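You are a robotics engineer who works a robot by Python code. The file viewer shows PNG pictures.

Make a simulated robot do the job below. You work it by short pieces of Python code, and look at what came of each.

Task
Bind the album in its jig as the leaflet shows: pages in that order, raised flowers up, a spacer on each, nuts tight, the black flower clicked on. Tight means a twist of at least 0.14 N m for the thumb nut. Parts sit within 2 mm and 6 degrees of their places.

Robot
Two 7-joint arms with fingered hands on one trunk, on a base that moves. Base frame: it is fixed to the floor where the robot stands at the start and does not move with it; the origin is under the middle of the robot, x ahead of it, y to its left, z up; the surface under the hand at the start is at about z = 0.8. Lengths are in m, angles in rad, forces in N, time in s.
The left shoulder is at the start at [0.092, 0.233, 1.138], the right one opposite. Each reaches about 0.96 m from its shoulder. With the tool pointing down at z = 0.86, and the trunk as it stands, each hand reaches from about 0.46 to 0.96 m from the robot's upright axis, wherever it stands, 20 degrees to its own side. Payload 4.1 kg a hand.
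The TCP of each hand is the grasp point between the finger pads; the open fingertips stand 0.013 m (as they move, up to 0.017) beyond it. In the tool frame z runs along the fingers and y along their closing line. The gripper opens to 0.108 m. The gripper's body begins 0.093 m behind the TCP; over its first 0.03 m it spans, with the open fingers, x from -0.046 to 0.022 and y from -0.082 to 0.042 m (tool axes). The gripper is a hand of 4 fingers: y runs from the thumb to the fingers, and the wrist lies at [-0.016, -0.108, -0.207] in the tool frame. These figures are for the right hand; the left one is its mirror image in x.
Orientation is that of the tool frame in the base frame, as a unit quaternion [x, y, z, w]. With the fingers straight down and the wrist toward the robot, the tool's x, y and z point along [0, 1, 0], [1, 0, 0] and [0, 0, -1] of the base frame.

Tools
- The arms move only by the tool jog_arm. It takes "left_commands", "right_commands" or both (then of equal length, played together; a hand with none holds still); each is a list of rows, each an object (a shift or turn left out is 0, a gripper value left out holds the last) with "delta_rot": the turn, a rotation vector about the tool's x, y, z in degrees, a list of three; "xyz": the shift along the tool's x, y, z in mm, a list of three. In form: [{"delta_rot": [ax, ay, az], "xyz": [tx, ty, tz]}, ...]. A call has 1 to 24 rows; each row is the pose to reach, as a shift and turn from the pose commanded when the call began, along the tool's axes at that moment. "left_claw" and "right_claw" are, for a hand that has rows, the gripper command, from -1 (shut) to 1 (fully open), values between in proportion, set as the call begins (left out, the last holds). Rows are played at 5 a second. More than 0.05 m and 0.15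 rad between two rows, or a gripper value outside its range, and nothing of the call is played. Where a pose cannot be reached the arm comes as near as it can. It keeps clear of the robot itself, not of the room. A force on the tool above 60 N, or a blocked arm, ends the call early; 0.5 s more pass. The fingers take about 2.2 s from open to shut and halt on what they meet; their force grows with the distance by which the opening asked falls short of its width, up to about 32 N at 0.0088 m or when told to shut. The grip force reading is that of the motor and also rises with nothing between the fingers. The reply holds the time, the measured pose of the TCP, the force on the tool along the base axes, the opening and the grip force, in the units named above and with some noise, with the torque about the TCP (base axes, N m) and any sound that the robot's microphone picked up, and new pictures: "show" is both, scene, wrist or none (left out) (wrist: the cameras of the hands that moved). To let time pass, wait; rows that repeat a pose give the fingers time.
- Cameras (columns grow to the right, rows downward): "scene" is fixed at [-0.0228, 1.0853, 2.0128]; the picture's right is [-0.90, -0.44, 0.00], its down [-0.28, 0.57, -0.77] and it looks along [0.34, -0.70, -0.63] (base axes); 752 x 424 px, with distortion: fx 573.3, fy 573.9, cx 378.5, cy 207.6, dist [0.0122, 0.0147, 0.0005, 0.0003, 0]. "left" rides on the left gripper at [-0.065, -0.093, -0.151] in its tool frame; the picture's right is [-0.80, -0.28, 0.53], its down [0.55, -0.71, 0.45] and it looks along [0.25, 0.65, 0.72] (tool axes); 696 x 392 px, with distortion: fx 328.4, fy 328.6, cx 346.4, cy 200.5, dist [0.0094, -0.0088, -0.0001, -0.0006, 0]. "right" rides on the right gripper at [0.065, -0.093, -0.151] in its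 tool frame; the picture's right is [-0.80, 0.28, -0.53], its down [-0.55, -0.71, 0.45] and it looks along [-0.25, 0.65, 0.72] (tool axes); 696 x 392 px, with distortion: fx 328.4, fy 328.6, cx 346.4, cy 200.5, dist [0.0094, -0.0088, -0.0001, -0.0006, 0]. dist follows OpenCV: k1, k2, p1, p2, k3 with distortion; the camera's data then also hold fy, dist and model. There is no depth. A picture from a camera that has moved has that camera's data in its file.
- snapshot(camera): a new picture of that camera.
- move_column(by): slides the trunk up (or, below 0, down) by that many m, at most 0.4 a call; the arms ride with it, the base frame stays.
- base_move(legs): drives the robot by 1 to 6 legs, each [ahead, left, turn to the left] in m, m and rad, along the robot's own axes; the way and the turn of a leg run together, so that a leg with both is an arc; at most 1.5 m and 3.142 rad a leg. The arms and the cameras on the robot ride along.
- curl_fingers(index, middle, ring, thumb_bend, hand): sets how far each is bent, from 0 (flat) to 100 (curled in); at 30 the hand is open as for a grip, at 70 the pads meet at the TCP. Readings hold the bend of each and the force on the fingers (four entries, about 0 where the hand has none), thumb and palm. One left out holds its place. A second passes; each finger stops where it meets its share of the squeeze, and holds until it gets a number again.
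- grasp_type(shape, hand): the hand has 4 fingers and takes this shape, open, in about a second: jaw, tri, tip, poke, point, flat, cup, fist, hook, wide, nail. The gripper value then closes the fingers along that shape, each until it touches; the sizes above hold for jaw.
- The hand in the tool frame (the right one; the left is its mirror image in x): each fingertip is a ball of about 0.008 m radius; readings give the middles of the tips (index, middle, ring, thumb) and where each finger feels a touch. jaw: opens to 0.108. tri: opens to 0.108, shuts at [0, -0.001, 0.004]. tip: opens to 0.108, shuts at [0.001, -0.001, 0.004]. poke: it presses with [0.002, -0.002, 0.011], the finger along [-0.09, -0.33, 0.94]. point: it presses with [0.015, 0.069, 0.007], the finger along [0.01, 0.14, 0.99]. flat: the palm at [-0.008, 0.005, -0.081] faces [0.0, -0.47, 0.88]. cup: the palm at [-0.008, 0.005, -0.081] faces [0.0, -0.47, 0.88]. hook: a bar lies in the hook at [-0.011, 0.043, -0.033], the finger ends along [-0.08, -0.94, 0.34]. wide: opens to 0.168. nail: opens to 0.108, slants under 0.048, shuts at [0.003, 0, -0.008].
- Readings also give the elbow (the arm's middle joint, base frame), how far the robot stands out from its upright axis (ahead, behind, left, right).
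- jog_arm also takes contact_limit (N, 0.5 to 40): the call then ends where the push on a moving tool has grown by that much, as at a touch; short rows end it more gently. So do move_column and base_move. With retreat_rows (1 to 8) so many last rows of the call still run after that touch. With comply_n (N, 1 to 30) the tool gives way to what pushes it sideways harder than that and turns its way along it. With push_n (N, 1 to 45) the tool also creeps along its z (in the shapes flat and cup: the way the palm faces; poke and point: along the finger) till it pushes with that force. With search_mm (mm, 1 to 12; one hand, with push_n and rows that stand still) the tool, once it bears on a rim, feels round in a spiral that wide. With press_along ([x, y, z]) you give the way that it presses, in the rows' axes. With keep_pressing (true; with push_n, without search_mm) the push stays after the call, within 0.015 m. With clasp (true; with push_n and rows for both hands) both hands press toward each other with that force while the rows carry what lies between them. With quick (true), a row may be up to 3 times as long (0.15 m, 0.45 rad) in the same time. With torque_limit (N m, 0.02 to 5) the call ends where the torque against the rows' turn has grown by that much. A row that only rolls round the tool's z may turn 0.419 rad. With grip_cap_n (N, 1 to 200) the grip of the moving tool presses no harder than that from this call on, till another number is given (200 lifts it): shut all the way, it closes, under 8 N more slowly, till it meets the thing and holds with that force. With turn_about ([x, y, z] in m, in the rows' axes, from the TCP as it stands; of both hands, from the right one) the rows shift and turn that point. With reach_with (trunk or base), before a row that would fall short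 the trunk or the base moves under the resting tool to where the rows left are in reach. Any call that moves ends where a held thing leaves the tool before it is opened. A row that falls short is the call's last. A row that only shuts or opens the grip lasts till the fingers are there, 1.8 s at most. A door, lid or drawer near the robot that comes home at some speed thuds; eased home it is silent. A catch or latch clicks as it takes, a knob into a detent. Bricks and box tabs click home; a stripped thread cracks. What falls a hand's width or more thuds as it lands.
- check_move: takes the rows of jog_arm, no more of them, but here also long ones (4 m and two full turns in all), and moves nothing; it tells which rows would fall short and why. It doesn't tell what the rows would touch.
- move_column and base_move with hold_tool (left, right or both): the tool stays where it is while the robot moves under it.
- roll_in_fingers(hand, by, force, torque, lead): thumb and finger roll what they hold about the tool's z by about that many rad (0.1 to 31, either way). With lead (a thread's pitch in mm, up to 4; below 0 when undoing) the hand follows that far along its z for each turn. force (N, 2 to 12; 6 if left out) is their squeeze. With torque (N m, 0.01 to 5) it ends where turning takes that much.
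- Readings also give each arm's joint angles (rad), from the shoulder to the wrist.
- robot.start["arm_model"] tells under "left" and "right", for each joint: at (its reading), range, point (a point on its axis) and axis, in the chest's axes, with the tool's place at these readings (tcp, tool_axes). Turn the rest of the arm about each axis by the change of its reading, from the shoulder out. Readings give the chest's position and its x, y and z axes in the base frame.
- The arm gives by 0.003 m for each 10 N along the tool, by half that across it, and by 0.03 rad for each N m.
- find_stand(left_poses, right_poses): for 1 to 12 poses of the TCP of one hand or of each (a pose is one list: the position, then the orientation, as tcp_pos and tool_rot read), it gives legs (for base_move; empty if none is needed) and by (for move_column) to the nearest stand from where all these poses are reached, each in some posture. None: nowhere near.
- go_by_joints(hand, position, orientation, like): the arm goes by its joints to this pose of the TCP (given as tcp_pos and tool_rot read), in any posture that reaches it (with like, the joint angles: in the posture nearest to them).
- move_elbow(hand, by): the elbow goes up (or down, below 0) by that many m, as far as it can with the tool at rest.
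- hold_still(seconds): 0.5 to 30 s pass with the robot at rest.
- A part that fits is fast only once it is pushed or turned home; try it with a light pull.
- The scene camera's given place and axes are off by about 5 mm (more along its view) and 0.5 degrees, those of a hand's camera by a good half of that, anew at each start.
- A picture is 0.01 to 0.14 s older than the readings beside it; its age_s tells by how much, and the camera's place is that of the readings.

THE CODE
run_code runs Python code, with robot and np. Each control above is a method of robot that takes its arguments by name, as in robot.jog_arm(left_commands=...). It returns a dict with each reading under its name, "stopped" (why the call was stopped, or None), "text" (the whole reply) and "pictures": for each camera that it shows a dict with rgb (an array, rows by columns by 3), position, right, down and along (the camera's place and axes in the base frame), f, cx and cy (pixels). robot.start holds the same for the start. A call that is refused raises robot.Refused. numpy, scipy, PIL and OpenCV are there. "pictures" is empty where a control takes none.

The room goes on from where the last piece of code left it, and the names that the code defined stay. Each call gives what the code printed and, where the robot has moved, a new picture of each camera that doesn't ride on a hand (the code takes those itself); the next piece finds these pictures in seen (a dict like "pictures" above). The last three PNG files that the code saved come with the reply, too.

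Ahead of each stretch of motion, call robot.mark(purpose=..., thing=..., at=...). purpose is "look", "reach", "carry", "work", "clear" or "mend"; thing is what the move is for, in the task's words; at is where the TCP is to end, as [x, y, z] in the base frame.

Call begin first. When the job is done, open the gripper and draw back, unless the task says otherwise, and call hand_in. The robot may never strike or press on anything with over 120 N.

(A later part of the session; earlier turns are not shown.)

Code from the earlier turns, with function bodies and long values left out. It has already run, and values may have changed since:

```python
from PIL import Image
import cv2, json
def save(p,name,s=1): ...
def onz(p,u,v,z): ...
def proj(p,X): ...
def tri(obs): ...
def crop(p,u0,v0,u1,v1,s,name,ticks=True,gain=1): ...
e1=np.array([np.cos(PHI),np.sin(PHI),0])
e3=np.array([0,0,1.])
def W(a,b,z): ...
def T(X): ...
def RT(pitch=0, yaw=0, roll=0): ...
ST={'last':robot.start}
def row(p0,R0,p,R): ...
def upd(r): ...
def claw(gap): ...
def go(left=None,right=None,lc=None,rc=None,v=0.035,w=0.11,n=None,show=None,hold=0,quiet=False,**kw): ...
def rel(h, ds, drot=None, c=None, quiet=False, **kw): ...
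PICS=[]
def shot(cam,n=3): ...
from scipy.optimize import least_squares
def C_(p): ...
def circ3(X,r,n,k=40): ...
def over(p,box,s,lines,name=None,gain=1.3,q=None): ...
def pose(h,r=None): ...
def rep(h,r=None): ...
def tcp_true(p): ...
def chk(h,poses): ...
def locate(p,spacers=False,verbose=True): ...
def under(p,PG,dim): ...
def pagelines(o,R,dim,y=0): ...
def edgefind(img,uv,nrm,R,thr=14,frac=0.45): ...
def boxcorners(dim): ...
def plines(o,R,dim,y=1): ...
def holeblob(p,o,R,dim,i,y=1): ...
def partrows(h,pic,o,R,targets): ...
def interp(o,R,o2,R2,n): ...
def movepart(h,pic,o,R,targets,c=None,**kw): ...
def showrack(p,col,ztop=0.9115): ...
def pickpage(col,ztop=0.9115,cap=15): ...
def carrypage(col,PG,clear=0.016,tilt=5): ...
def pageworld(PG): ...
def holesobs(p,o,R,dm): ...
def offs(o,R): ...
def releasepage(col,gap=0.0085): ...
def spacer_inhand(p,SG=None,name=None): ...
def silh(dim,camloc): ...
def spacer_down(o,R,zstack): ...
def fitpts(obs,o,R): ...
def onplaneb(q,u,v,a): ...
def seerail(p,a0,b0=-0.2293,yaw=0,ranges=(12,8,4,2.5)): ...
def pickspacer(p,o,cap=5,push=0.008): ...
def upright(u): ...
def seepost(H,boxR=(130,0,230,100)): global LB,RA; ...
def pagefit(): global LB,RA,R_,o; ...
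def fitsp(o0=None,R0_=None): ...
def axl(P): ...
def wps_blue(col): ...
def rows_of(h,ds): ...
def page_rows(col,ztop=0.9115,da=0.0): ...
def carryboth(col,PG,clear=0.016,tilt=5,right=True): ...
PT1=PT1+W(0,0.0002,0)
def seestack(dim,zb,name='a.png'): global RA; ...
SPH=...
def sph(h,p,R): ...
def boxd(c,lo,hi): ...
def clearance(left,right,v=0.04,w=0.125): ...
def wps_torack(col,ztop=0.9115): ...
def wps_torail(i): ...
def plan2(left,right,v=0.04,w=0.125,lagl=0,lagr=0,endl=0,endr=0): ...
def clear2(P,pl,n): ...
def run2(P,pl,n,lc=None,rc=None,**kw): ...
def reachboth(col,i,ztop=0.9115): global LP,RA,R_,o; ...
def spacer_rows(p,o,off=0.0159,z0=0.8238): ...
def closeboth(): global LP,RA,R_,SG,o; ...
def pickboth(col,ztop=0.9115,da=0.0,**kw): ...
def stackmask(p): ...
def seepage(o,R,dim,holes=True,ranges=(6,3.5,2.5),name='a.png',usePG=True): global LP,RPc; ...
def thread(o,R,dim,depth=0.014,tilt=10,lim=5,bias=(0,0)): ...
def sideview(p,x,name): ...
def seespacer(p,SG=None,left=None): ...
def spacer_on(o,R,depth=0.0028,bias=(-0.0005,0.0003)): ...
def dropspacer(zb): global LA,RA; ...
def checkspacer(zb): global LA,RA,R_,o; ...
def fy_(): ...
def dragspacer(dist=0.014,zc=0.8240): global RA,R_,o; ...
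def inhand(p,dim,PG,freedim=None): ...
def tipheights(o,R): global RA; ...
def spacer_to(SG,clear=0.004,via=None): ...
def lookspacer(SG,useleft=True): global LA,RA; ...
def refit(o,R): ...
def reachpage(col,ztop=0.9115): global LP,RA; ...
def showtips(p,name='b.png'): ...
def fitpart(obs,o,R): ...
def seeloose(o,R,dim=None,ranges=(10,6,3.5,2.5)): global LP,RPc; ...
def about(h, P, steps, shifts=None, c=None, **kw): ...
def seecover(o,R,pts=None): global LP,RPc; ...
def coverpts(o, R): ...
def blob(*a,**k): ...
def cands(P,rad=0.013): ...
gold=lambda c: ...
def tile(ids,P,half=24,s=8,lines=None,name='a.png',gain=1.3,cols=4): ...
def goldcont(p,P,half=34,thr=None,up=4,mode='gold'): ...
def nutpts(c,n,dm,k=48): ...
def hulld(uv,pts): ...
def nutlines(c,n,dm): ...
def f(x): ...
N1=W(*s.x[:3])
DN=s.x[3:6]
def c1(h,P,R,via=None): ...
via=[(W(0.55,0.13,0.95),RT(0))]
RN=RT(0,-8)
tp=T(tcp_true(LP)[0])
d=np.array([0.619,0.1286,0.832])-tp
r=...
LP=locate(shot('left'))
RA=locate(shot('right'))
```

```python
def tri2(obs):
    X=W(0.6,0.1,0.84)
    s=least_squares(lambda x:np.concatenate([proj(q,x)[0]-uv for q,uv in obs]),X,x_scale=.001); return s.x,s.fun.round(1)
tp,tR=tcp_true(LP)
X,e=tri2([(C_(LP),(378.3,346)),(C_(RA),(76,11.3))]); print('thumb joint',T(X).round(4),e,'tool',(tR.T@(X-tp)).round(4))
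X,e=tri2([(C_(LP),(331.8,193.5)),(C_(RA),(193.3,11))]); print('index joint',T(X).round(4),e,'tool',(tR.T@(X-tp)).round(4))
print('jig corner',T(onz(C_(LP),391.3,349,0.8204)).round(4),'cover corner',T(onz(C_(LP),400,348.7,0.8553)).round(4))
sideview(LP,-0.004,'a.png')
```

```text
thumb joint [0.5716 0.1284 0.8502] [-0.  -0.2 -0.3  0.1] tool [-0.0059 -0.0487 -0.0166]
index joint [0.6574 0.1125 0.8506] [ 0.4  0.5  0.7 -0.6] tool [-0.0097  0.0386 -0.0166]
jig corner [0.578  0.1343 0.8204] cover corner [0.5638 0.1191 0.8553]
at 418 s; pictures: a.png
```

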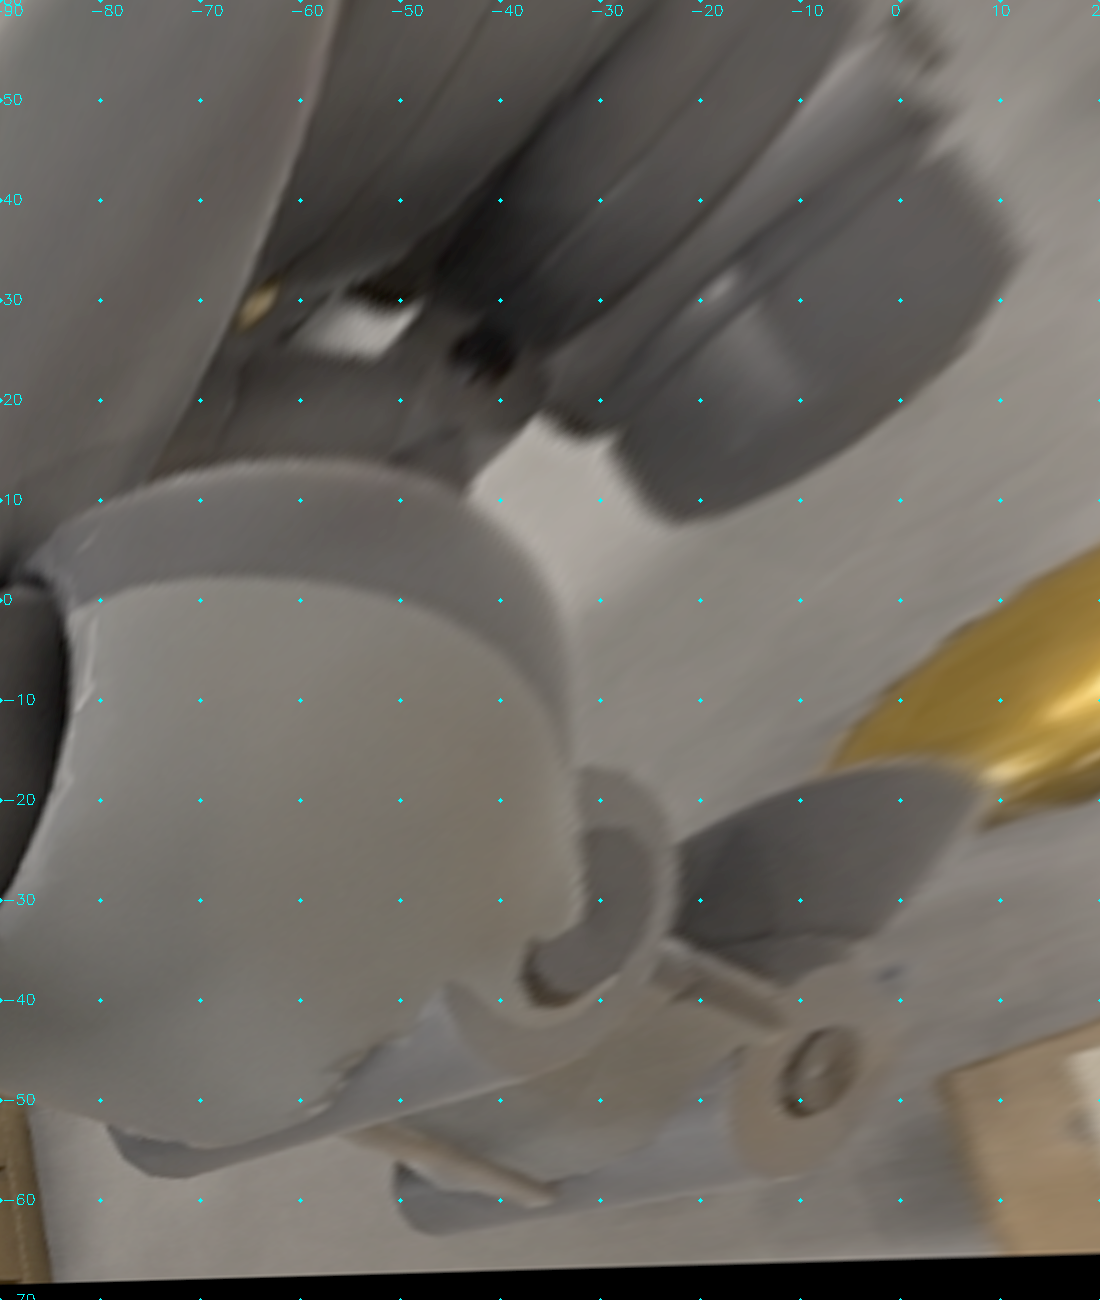

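```python
RN=RT(0,-32); PC=np.array([-0.0013,-0.0005,0])
def totrue(h,pic,wps,c=None,**kw):
    # rows from the picture-corrected pose to true poses
    tp,tR=tcp_true(pic); a={h+'_commands':[row(tp,tR,p,R) for p,R in wps]}
    if c is not None: a[h+'_claw']=c
    r=upd(robot.jog_arm(**a,**kw)); rep(h); return r
def at(P,R,z): q=P-R@PC; q[2]=z; return (q,R)
r=totrue('left',LP,[at(N1,RT(0,-14),0.8325),at(N1,RT(0,-22),0.828),at(N1,RT(0,-29),0.821),at(N1,RN,0.813),at(N1,RN,0.8065)],contact_limit=4)
LP=locate(shot('left')); RA=locate(shot('right'))
tp,tR=tcp_true(LP); print(T(tp).round(4),'nut in tool',(tR.T@(N1-tp)*1000).round(1),r['left_fingertips'])
over(LP,(240,160,500,392),4,nutlines(N1,e3,DN),'a.png'); over(RA,(60,0,220,90),9,nutlines(N1,e3,DN),'b.png')
```

```text
left t 419.7 T [0.6199 0.1299 0.8056] pyr [-9.000e-02 -3.198e+01  2.000e-02] F [ 0.9 -0.2 -0.7] M [-0.01 -0.   -0.02] gap 0.0329 ff [0.1, 0.0, 0.0, 0.0, 0.0, 0.0] stop None
resect left 6 rms 0.08 [ 0.2 -1.   0.6] [-0.01  0.   -0.04]
resect right 26 rms 0.17 [ 0.4 -0.3  1.2] [-0.14  0.02 -0.11]
[0.6201 0.1289 0.8063] nut in tool [-0.8 -0.7  5. ] [[-0.0018, 0.0243, -0.0087], [0.0096, -0.0043, -0.0513], [0.0268, -0.0072, -0.0602], [-0.0001, -0.0253, -0.0087]]
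at 420 s; pictures: scene, a.png, b.png
```

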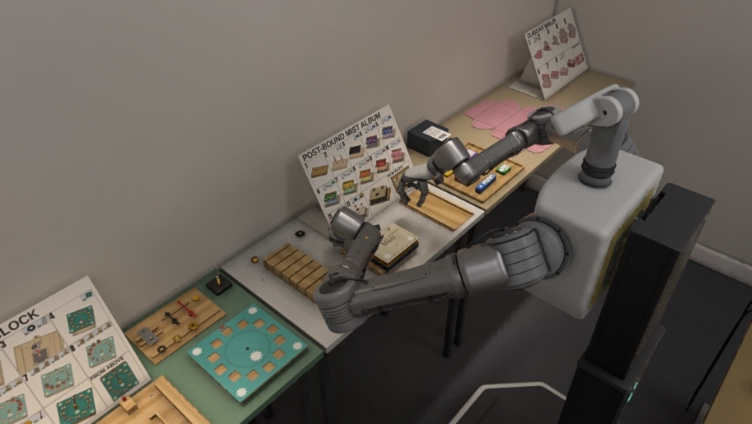

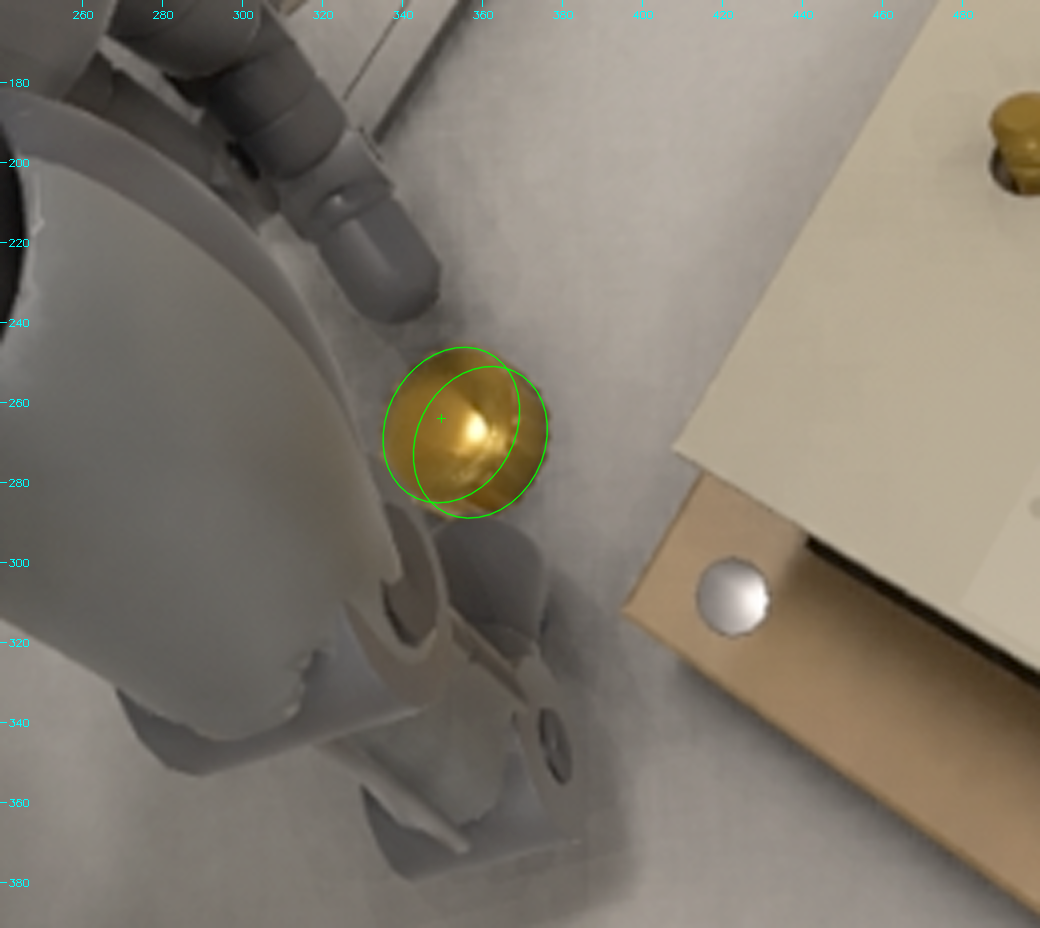

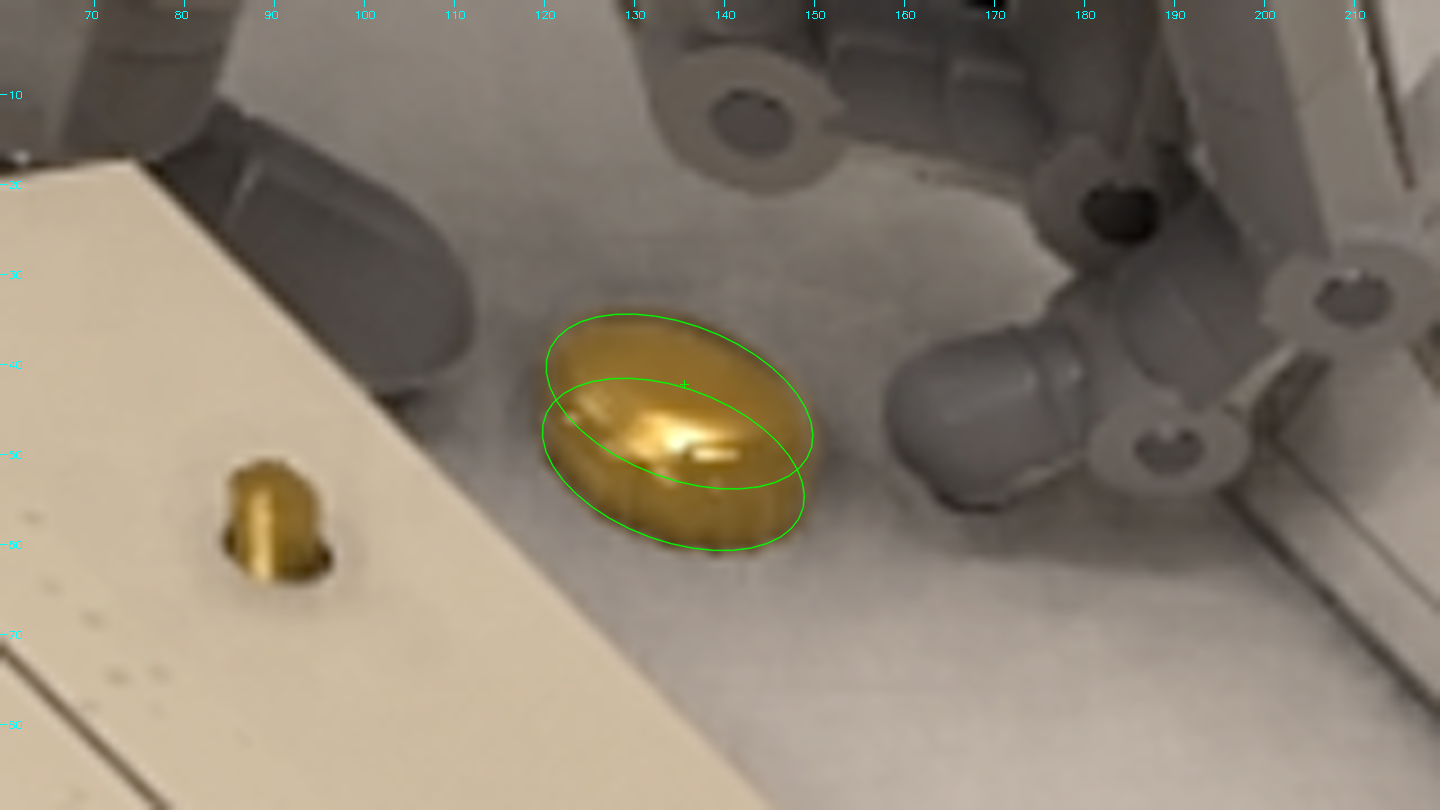

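```python
r=rel('left',[(0,0,-0.002),(0,0,-0.0035),(0,0,-0.0035),(0,0,-0.0035)],push_n=3); print(r['left_fingertips'])
r=rel('left',[(0,0,0)]*5,c=-1,grip_cap_n=5,push_n=3); print(r['left_fingertips'])
LP=locate(shot('left')); RA=locate(shot('right'))
tp,tR=tcp_true(LP); print(T(tp).round(4),'nut in tool',(tR.T@(N1-tp)*1000).round(1))
over(LP,(240,160,500,392),4,nutlines(N1,e3,DN),'a.png'); over(RA,(60,0,220,90),9,nutlines(N1,e3,DN),'b.png')
```

```text
left t 420.8 T [0.6202 0.1299 0.8019] pyr [-2.000e-02 -3.192e+01  8.000e-02] F [-0.1  0.1  3.9] M [-0.04 -0.03  0.  ] gap 0.0336 ff [3.6, 0.1, 0.0, 0.0, 0.8, 0.1] stop None
  extra {'left_touch': [[-0.005, 0.0207, -0.0001], None, None, [-0.0049, -0.0202, -0.0002]]}
[[-0.0009, 0.0225, -0.008], [0.0096, -0.0043, -0.0513], [0.0268, -0.0072, -0.0602], [-0.0001, -0.0253, -0.0087]]
left t 422.3 T [0.6201 0.1301 0.802 ] pyr [ -0.09 -31.92   0.07] F [ 1.  -0.4  3.2] M [-0.04 -0.03  0.  ] gap 0.0194 ff [6.3, 0.1, 0.0, 0.0, 3.6, 0.0] stop None
  extra {'left_touch': [[-0.0032, 0.0128, -0.0039], None, None, [-0.0008, -0.0103, -0.0082]]}
[[-0.0029, 0.0173, -0.0081], [0.0085, -0.0039, -0.0573], [0.0265, -0.0069, -0.0652], [-0.0004, -0.0165, -0.0096]]
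resect left 5 rms 0.06 [ 0.4 -0.5  0. ] [-0.   -0.    0.01]
resect right 26 rms 0.17 [ 0.4 -0.4  1.3] [-0.13  0.02 -0.12]
[0.6205 0.1296 0.8021] nut in tool [-1.6 -0.7  0.8]
at 422 s; pictures: scene, a.png, b.png
```

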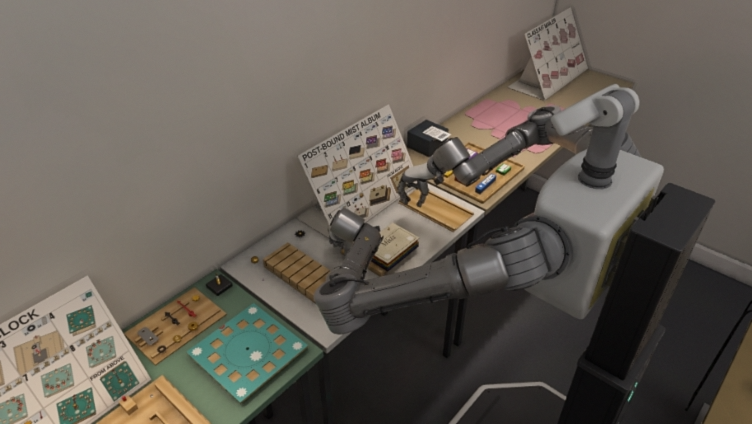

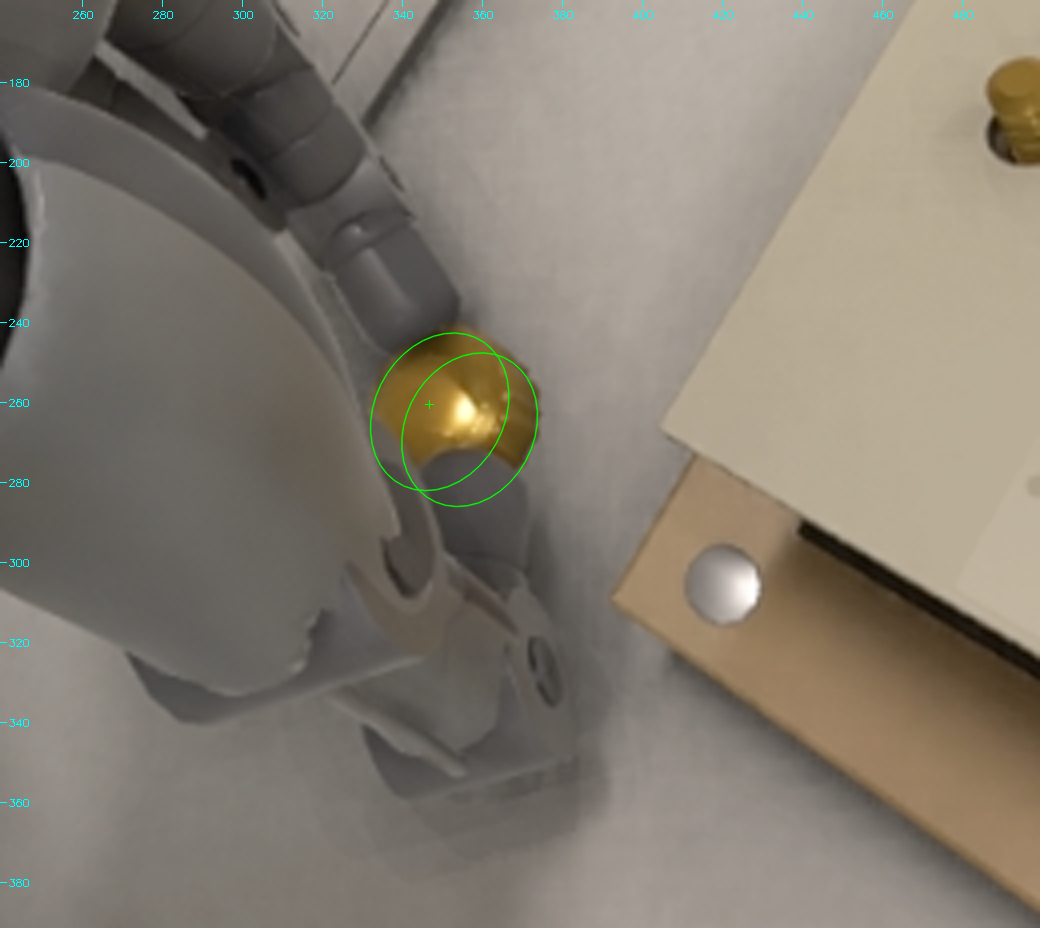

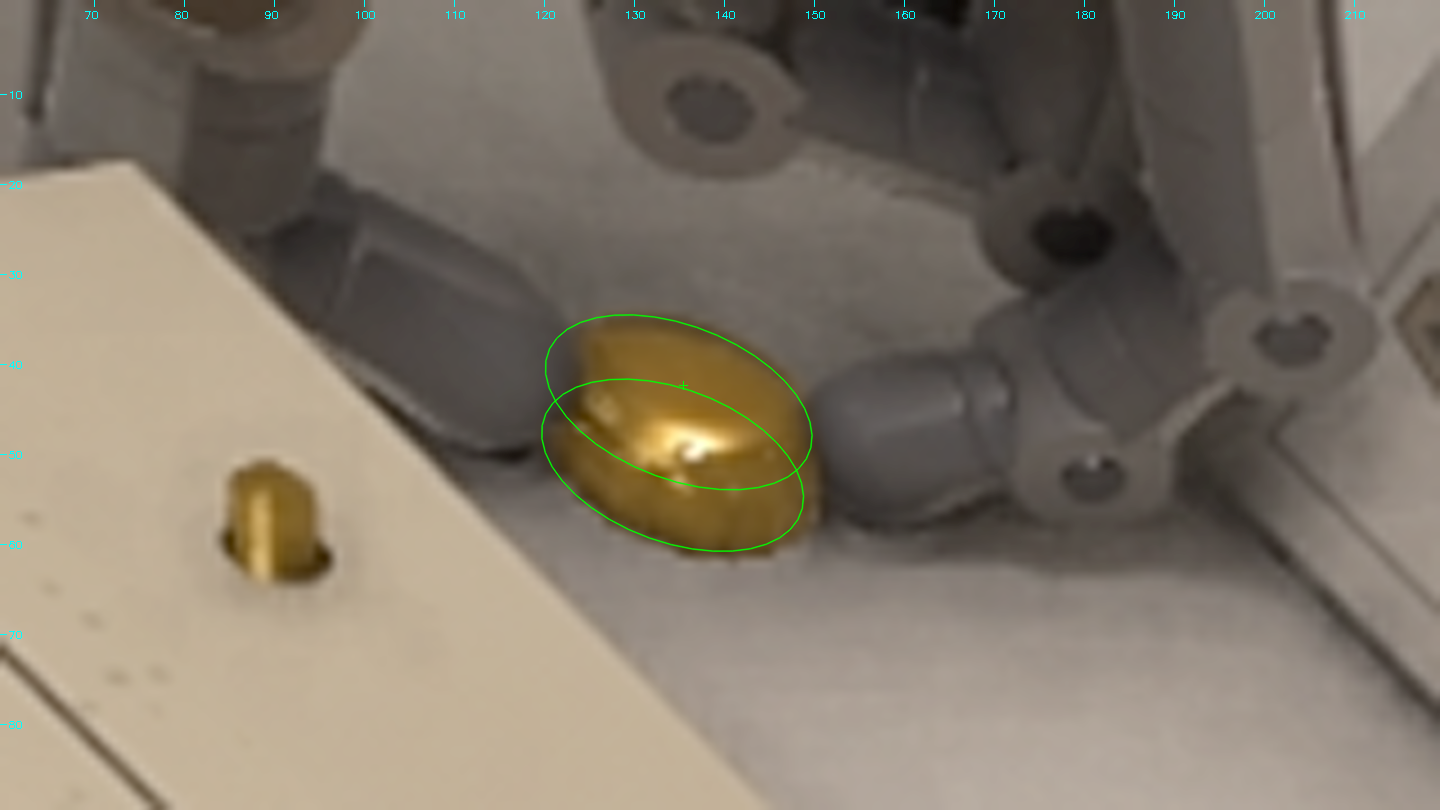

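```python
robot.mark(purpose='carry',thing='thumb nut',at=list(PT1+e3*0.0))
r=rel('left',[(0,0,0.005),(0,0,0.013)]); print(r['left_fingertips'])
def nutfit(views,c,n=e3,tilt=0.05,dm=None,verbose=True):
    # gold outline points that lie on the model's outline (not against a finger)
    dm=DN if dm is None else dm; data=[]
    for p in views:
        q=C_(p); ct=goldcont(p,c+n*0.005,half=40); cen=proj(q,c+n*0.004)[0]; u=(ct-cen)/np.linalg.norm(ct-cen,axis=1)[:,None]
        g=cv2.GaussianBlur(p['rgb'].astype(np.float32),(3,3),0); out=np.round(ct+u*2.5).astype(int); out[:,0]=out[:,0].clip(0,695); out[:,1]=out[:,1].clip(0,391)
        col=g[out[:,1],out[:,0]]; data.append((q,ct,col))
    a1=np.cross(n,e1); a1/=np.linalg.norm(a1); a2=np.cross(n,a1)
    def f(x,sc=None):
        nn=n+x[3]*a1+x[4]*a2; r_=[]
        for q,ct,col in data:
            d=hulld(proj(q,nutpts(c+x[:3],nn,dm)),ct); r_.append(np.where(d<0,-np.tanh(-d/0.8)*0.8,d))
        return np.concatenate(r_+[x[3:]/tilt,x[:3]/0.004])
    s=least_squares(f,np.zeros(5),loss='soft_l1',f_scale=0.4,x_scale=[.001]*3+[.05]*2); x=s.x; nn=n+x[3]*a1+x[4]*a2; nn/=np.linalg.norm(nn)
    if verbose: print('nut',T(c+x[:3]).round(4),'axis',np.degrees(T(nn)[:2]).round(1),'inl',[(int((abs(hulld(proj(q,nutpts(c+x[:3],nn,dm)),ct))<0.6).sum()),len(ct)) for q,ct,col in data])
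    return c+x[:3],nn
def seenut(c,n=e3,extra=[],tilt=0.05):
    global LP,RA
    LP=locate(shot('left'),verbose=False); RA=locate(shot('right'),verbose=False)
    c,n=nutfit([LP,RA],c,n,tilt); ims=[]
    for p in (LP,RA):
        u,v=np.round(proj(C_(p),c)[0]).astype(int); h=45; u=int(np.clip(u,h,696-h)); v=int(np.clip(v,h,392-h))
        ims.append(over(p,(u-h,v-h,u+h,v+h),10,nutlines(c,n,DN)+extra))
    Image.fromarray(np.hstack(ims)).save('a.png'); tp,tR=tcp_true(LP); print('in tool',(tR.T@(c-tp)*1000).round(1),np.degrees((tR.T@n)[:2]).round(1),'tcp',T(tp).round(4))
    return c,n
c,n=seenut(N1+e3*0.012)
```

```text
left t 423.1 T [0.6201 0.1307 0.8138] pyr [ -0.09 -31.95   0.11] F [-0.4  0.5 -0.1] M [-0.03 -0.02  0.02] gap 0.0187 ff [3.5, 0.0, 0.0, 0.0, 3.3, 0.0] stop None
  extra {'left_touch': [[-0.0014, 0.0122, -0.0082], None, None, [-0.0025, -0.0099, -0.008]]}
[[-0.0029, 0.0173, -0.0081], [0.0088, -0.0029, -0.061], [0.0272, -0.006, -0.0686], [-0.0004, -0.0165, -0.0096]]
nut [0.62   0.1288 0.812 ] axis [ -8.3 -11. ] inl [(81, 151), (73, 121)]
in tool [-1.   0.4  1.7] [-13.6  -1.3] tcp [0.6202 0.1299 0.8138]
at 423 s; pictures: scene, a.png
```

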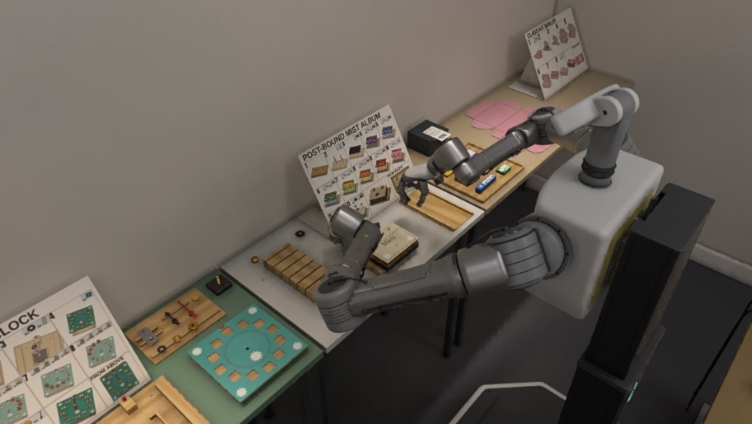

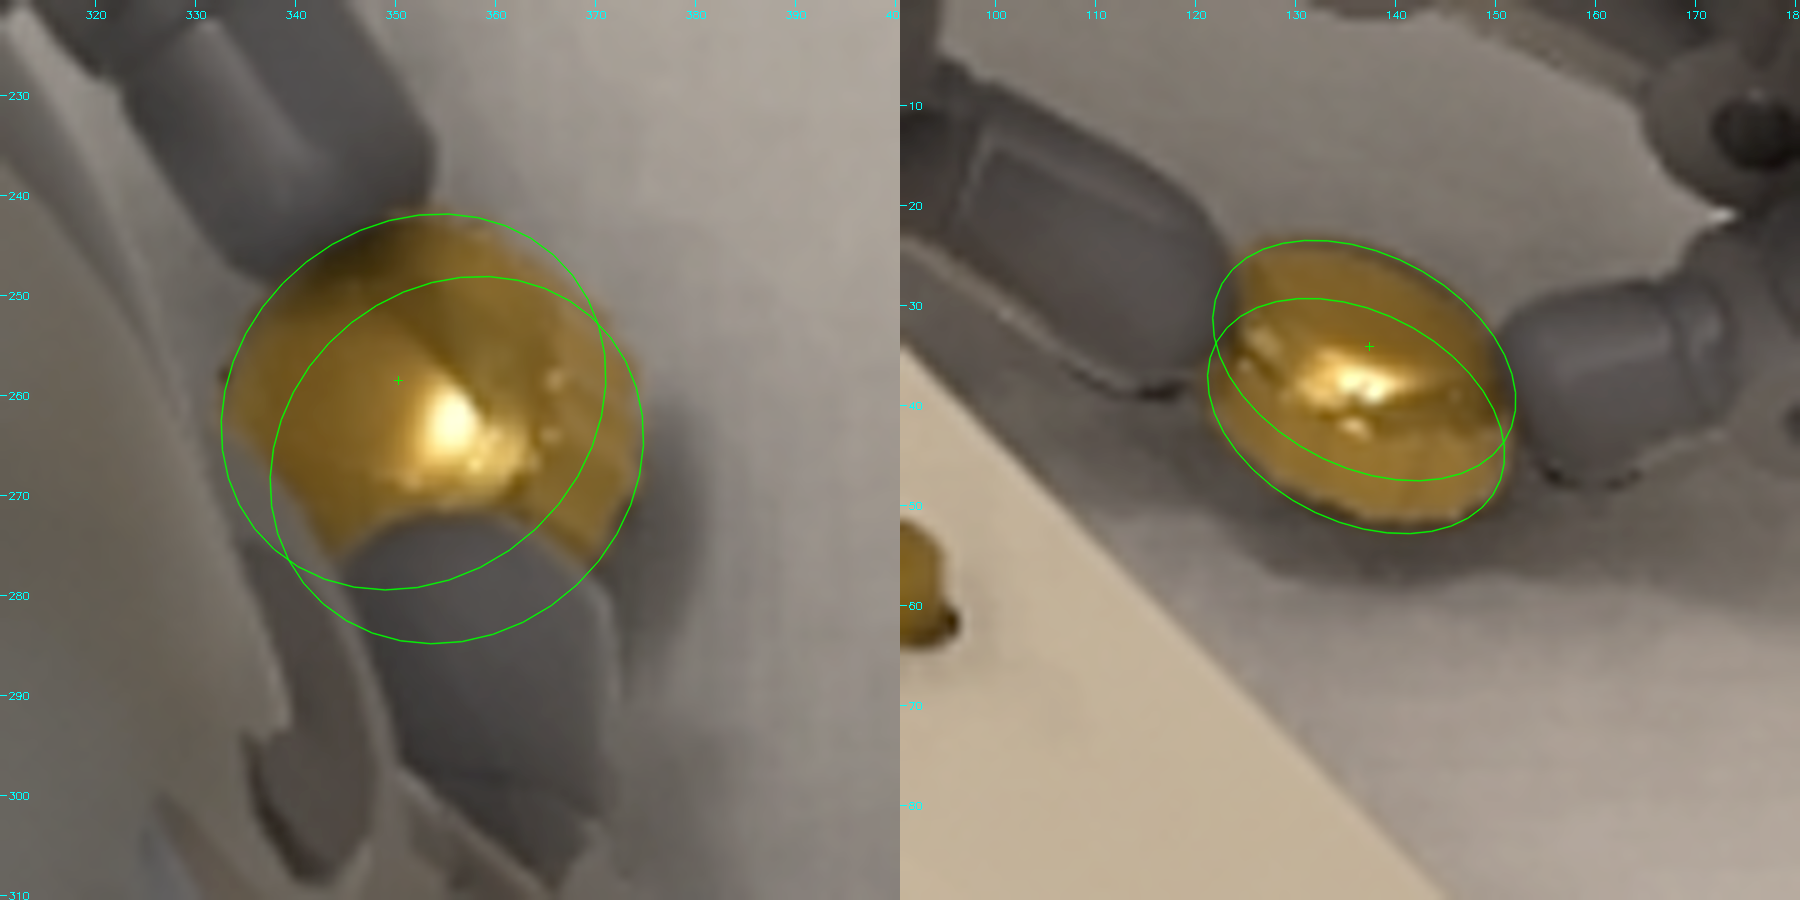

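```python
def fingermask(p,uv,hp=None,margin=1.5):
    hp=hp or LP; tp,tR=tcp_true(hp); ft=np.array(hp['rd']['left_fingertips']); q=C_(p); ok=np.ones(len(uv),bool)
    caps=[(ft[0],ft[0]+[0,0.0145,-0.008]),(ft[3],ft[3]+[0.002,-0.0235,-0.008])]
    for A,B in caps:
        for t in np.linspace(0,1,6):
            X=tp+tR@(A+(B-A)*t); cen=proj(q,X)[0]; v=X-np.array(q['position']); 
            ring=proj(q,circ3(X,0.0085,v,24)); ok&=hulld(ring,uv)>margin
    if p['cam']=='left': ok&=(uv[:,0]-333)*0.87-(uv[:,1]-262)*0.5>1.0
    return ok
def nutfit(views,c,n=e3,tilt=0.05,dm=None,verbose=True,hp=None):
    dm=DN if dm is None else dm; data=[]
    for p in views:
        ct=goldcont(p,c+n*0.005,half=40); data.append((C_(p),ct[fingermask(p,ct,hp)]))
    a1=np.cross(n,e1); a1/=np.linalg.norm(a1); a2=np.cross(n,a1)
    def f(x):
        nn=n+x[3]*a1+x[4]*a2
        return np.concatenate([hulld(proj(q,nutpts(c+x[:3],nn,dm)),ct) for q,ct in data]+[x[3:]/tilt,x[:3]/0.004])
    s=least_squares(f,np.zeros(5),loss='cauchy',f_scale=0.6,x_scale=[.001]*3+[.05]*2); x=s.x; nn=n+x[3]*a1+x[4]*a2; nn/=np.linalg.norm(nn)
    if verbose: print('nut',T(c+x[:3]).round(4),'axis',np.degrees(T(nn)[:2]).round(1),'inl',[(int((abs(hulld(proj(q,nutpts(c+x[:3],nn,dm)),ct))<0.6).sum()),len(ct)) for q,ct in data])
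    return c+x[:3],nn
pl,pr=PICS[LP['id']-2],PICS[RA['id']-2]; print(pl['cam'],pr['cam'],pl['rd']['t'])
for tl in(1e-4,0.05):
    c0,n0=nutfit([pl,pr],N1,tilt=tl,hp=pl); tp,tR=tcp_true(pl); print((tR.T@(c0-tp)*1000).round(1))
    c,n=nutfit([LP,RA],N1+e3*0.012,tilt=tl); tp,tR=tcp_true(LP); print((tR.T@(c-tp)*1000).round(1))
Image.fromarray(np.hstack([crop(pl,315,220,395,310,10,None,gain=1.3),crop(LP,315,220,395,310,10,None,gain=1.3)])).save('a.png')
```

```text
left right 422.3
nut [0.6194 0.1279 0.8015] axis [-0. -0.] inl [(58, 73), (64, 78)]
[-2.   0.   0.6]
nut [0.6187 0.1284 0.8131] axis [-0. -0.] inl [(49, 77), (35, 83)]
[-2.1 -0.6  0.6]
nut [0.6198 0.128  0.8013] axis [-3.8 -2. ] inl [(67, 73), (70, 78)]
[-1.7  0.3  0.7]
nut [0.6203 0.1289 0.8118] axis [-10.6  -8.8] inl [(57, 77), (58, 83)]
[-0.8  0.5  2. ]
at 423 s; pictures: a.png
```

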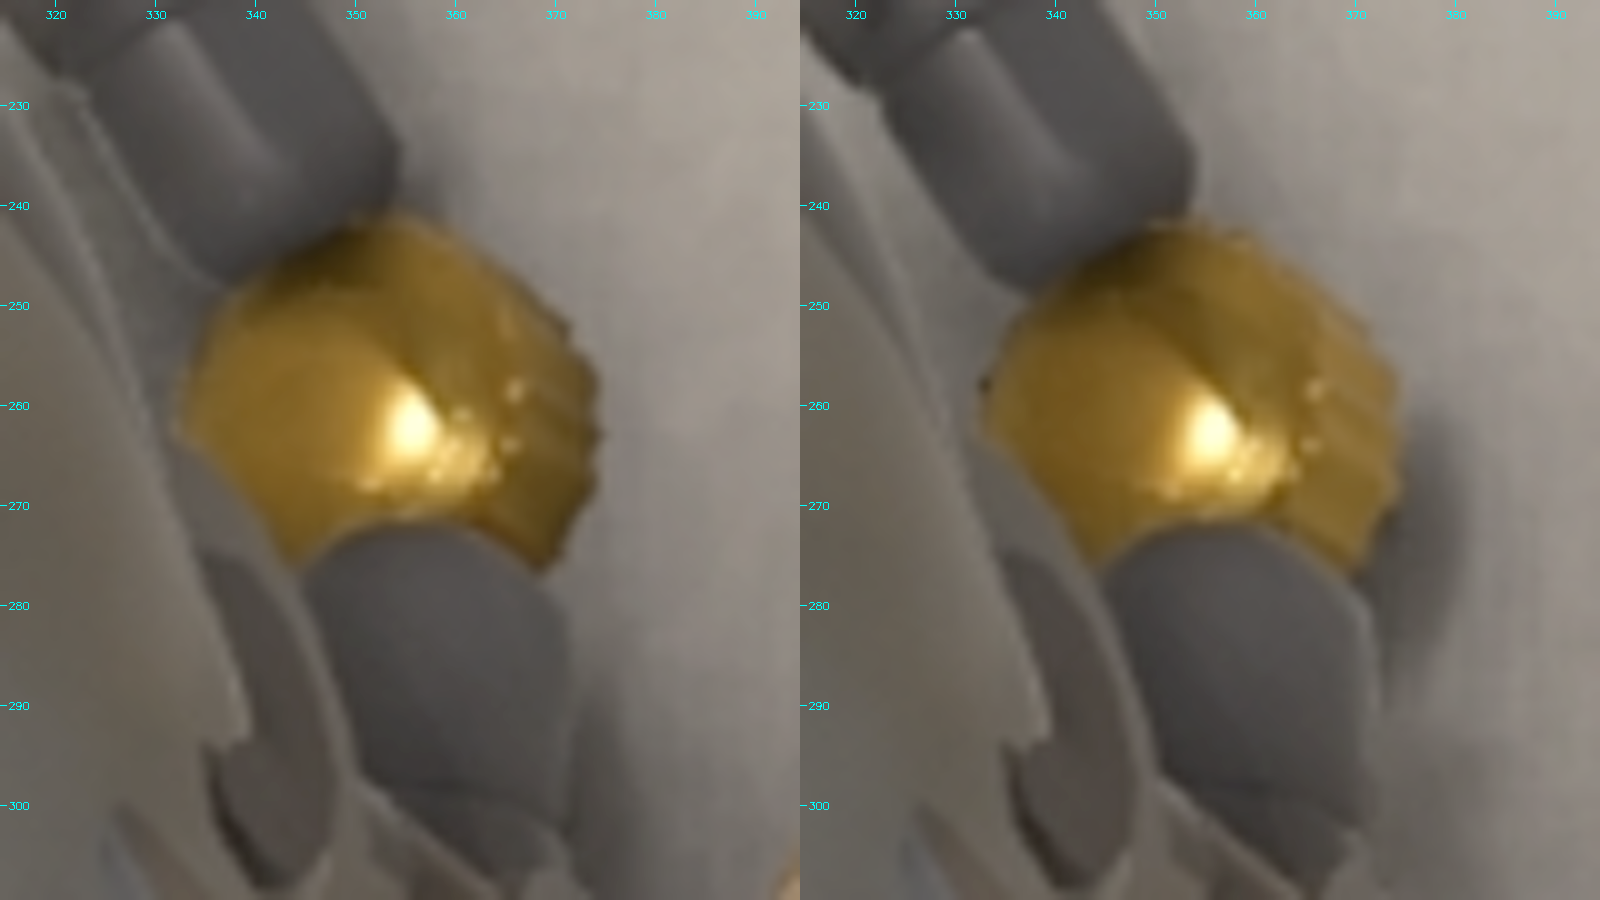

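```python
NG=np.array([-0.0020,-0.0002,0.0006])
pl=[p for p in PICS if p['cam']=='left' and p['rd']['t']==417.9][-1]; pr=[p for p in PICS if p['cam']=='right' and p['rd']['t']==417.9][-1]
X,e=tri([(C_(pl),496.2,328.0),(C_(pr),88.7,52.6)]); print('left tip',T(X).round(4),e)
Q1=W(*T(X)[:2],0.8626)
def nutto(P,R): return (P-R@NG,R)
tp,tR=tcp_true(LP); p,R=pose('left'); off=p-tp
wps=[(W(0.620,0.130,0.845),RN),(W(0.606,0.121,0.876),RN),(W(0.567,0.096,0.879),RN),(nutto(Q1+e3*0.0045,RN)[0]+off,RN)]
r=go(left=wps,v=0.03)
tp,tR=tcp_true(locate(shot('left'),verbose=False))
c,n=seenut(tp+tR@NG,-tR[:,2],[(circ3(Q1,.0018,e3),(255,0,0))],tilt=1e-4); print('offset',(T(c-Q1)*1000).round(1),'by hand',(T(tp+tR@NG-Q1)*1000).round(1))
```

```text
left tip [0.5488 0.0855 0.8624] [array([0.3, 1. ]), array([ 0.6, -0. ])]
left t 424.8 T [0.55   0.0875 0.8654] pyr [ -0.22 -31.84  -0.33] F [ 0.1 -0.2 -0.2] M [-0.01 -0.    0.03] gap 0.0188 ff [3.7, 0.0, 0.0, 0.0, 3.7, 0.0] stop None
  extra {'left_touch': [[-0.0006, 0.0108, -0.0084], None, None, [-0.0023, -0.01, -0.0082]]}
nut [0.5479 0.085  0.8654] axis [0.3 0.1] inl [(51, 81), (33, 146)]
in tool [-2.6 -1.1  0.7] [-0.  0.] tcp [0.5503 0.0866 0.8662]
offset [-0.9 -0.5  2.8] by hand [ 0.2 -0.5  3. ]
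at 425 s; pictures: scene, a.png
```

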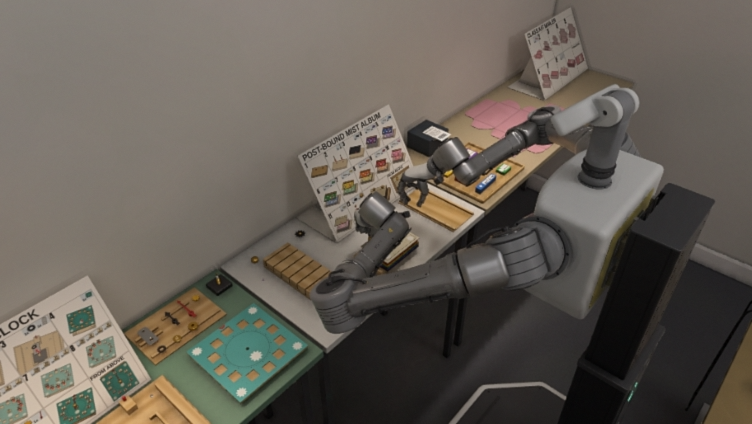

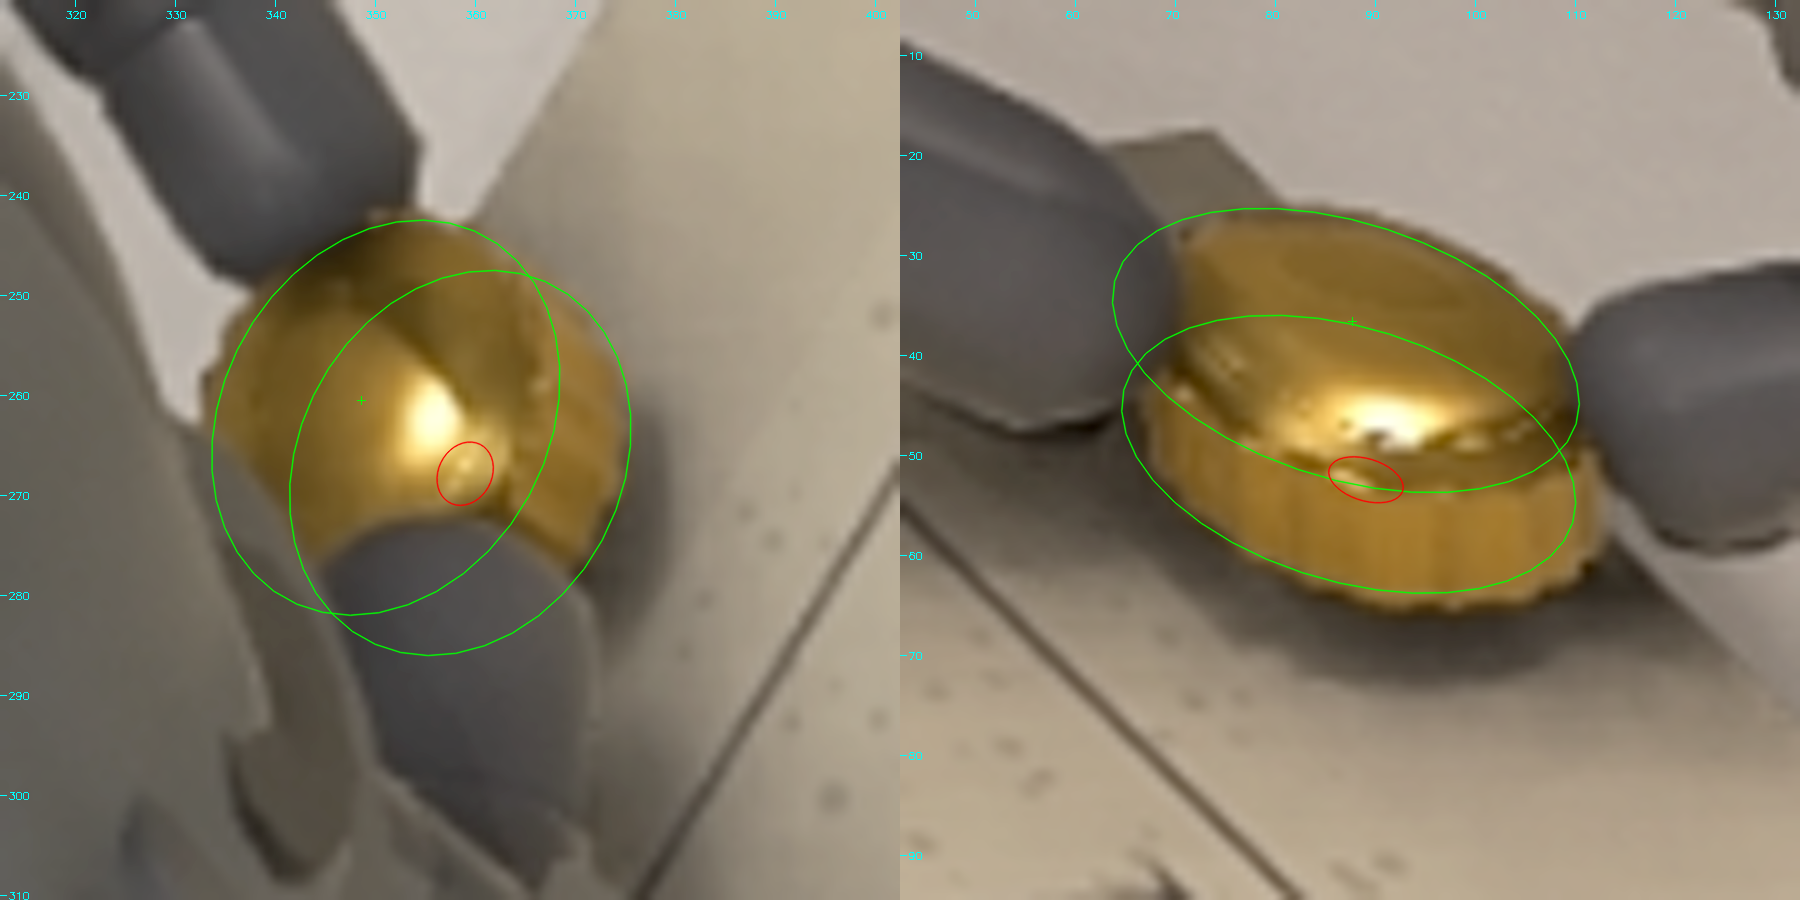

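```python
GT=0.44
def nutfit(views,c,n=e3,tilt=0.05,dm=None,verbose=True,hp=None,mask=True):
    dm=DN if dm is None else dm; data=[]
    for p in views:
        ct=goldcont(p,c+n*0.005,half=40,thr=GT); data.append((C_(p),ct[fingermask(p,ct,hp)] if mask else ct))
    a1=np.cross(n,e1); a1/=np.linalg.norm(a1); a2=np.cross(n,a1)
    def f(x):
        nn=n+x[3]*a1+x[4]*a2
        return np.concatenate([hulld(proj(q,nutpts(c+x[:3],nn,dm)),ct)+0.25 for q,ct in data]+[x[3:]/tilt,x[:3]/0.004])
    s=least_squares(f,np.zeros(5),loss='cauchy',f_scale=0.6,x_scale=[.001]*3+[.05]*2); x=s.x; nn=n+x[3]*a1+x[4]*a2; nn/=np.linalg.norm(nn)
    if verbose: print('nut',T(c+x[:3]).round(4),'axis',np.degrees(T(nn)[:2]).round(1),'inl',[(int((abs(hulld(proj(q,nutpts(c+x[:3],nn,dm)),ct)+0.25)<0.6).sum()),len(ct)) for q,ct in data])
    global NDATA; NDATA=data
    return c+x[:3],nn
def seenut(c,n=e3,extra=[],tilt=1e-4,fresh=True):
    global LP,RA
    if fresh: LP=locate(shot('left'),verbose=False); RA=locate(shot('right'),verbose=False)
    c,n=nutfit([LP,RA],c,n,tilt); ims=[]
    for p,(q,ct) in zip((LP,RA),NDATA):
        u,v=np.round(proj(C_(p),c)[0]).astype(int); h=45; u=int(np.clip(u,h,696-h)); v=int(np.clip(v,h,392-h))
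        im=over(p,(u-h,v-h,u+h,v+h),10,nutlines(c,n,DN)+extra)
        for x in ct: cv2.circle(im,(int((x[0]-u+h+.5)*10),int((x[1]-v+h+.5)*10)),1,(0,0,255),-1)
        ims.append(im)
    Image.fromarray(np.hstack(ims)).save('a.png'); tp,tR=tcp_true(LP); print('in tool',(tR.T@(c-tp)*1000).round(1),np.degrees((tR.T@n)[:2]).round(1),'tcp',T(tp).round(4))
    return c,n
c,n=seenut(tp+tR@NG,-tR[:,2],[(circ3(Q1,.0018,e3),(255,0,0))],fresh=False); print('offset',(T(c-Q1)*1000).round(1))
```

```text
nut [0.5492 0.0853 0.8644] axis [0.3 0.1] inl [(56, 84), (51, 138)]
in tool [-1.7 -0.2  1.8] [-0.  0.] tcp [0.5503 0.0866 0.8662]
offset [ 0.3 -0.2  1.8]
at 425 s; pictures: a.png
```

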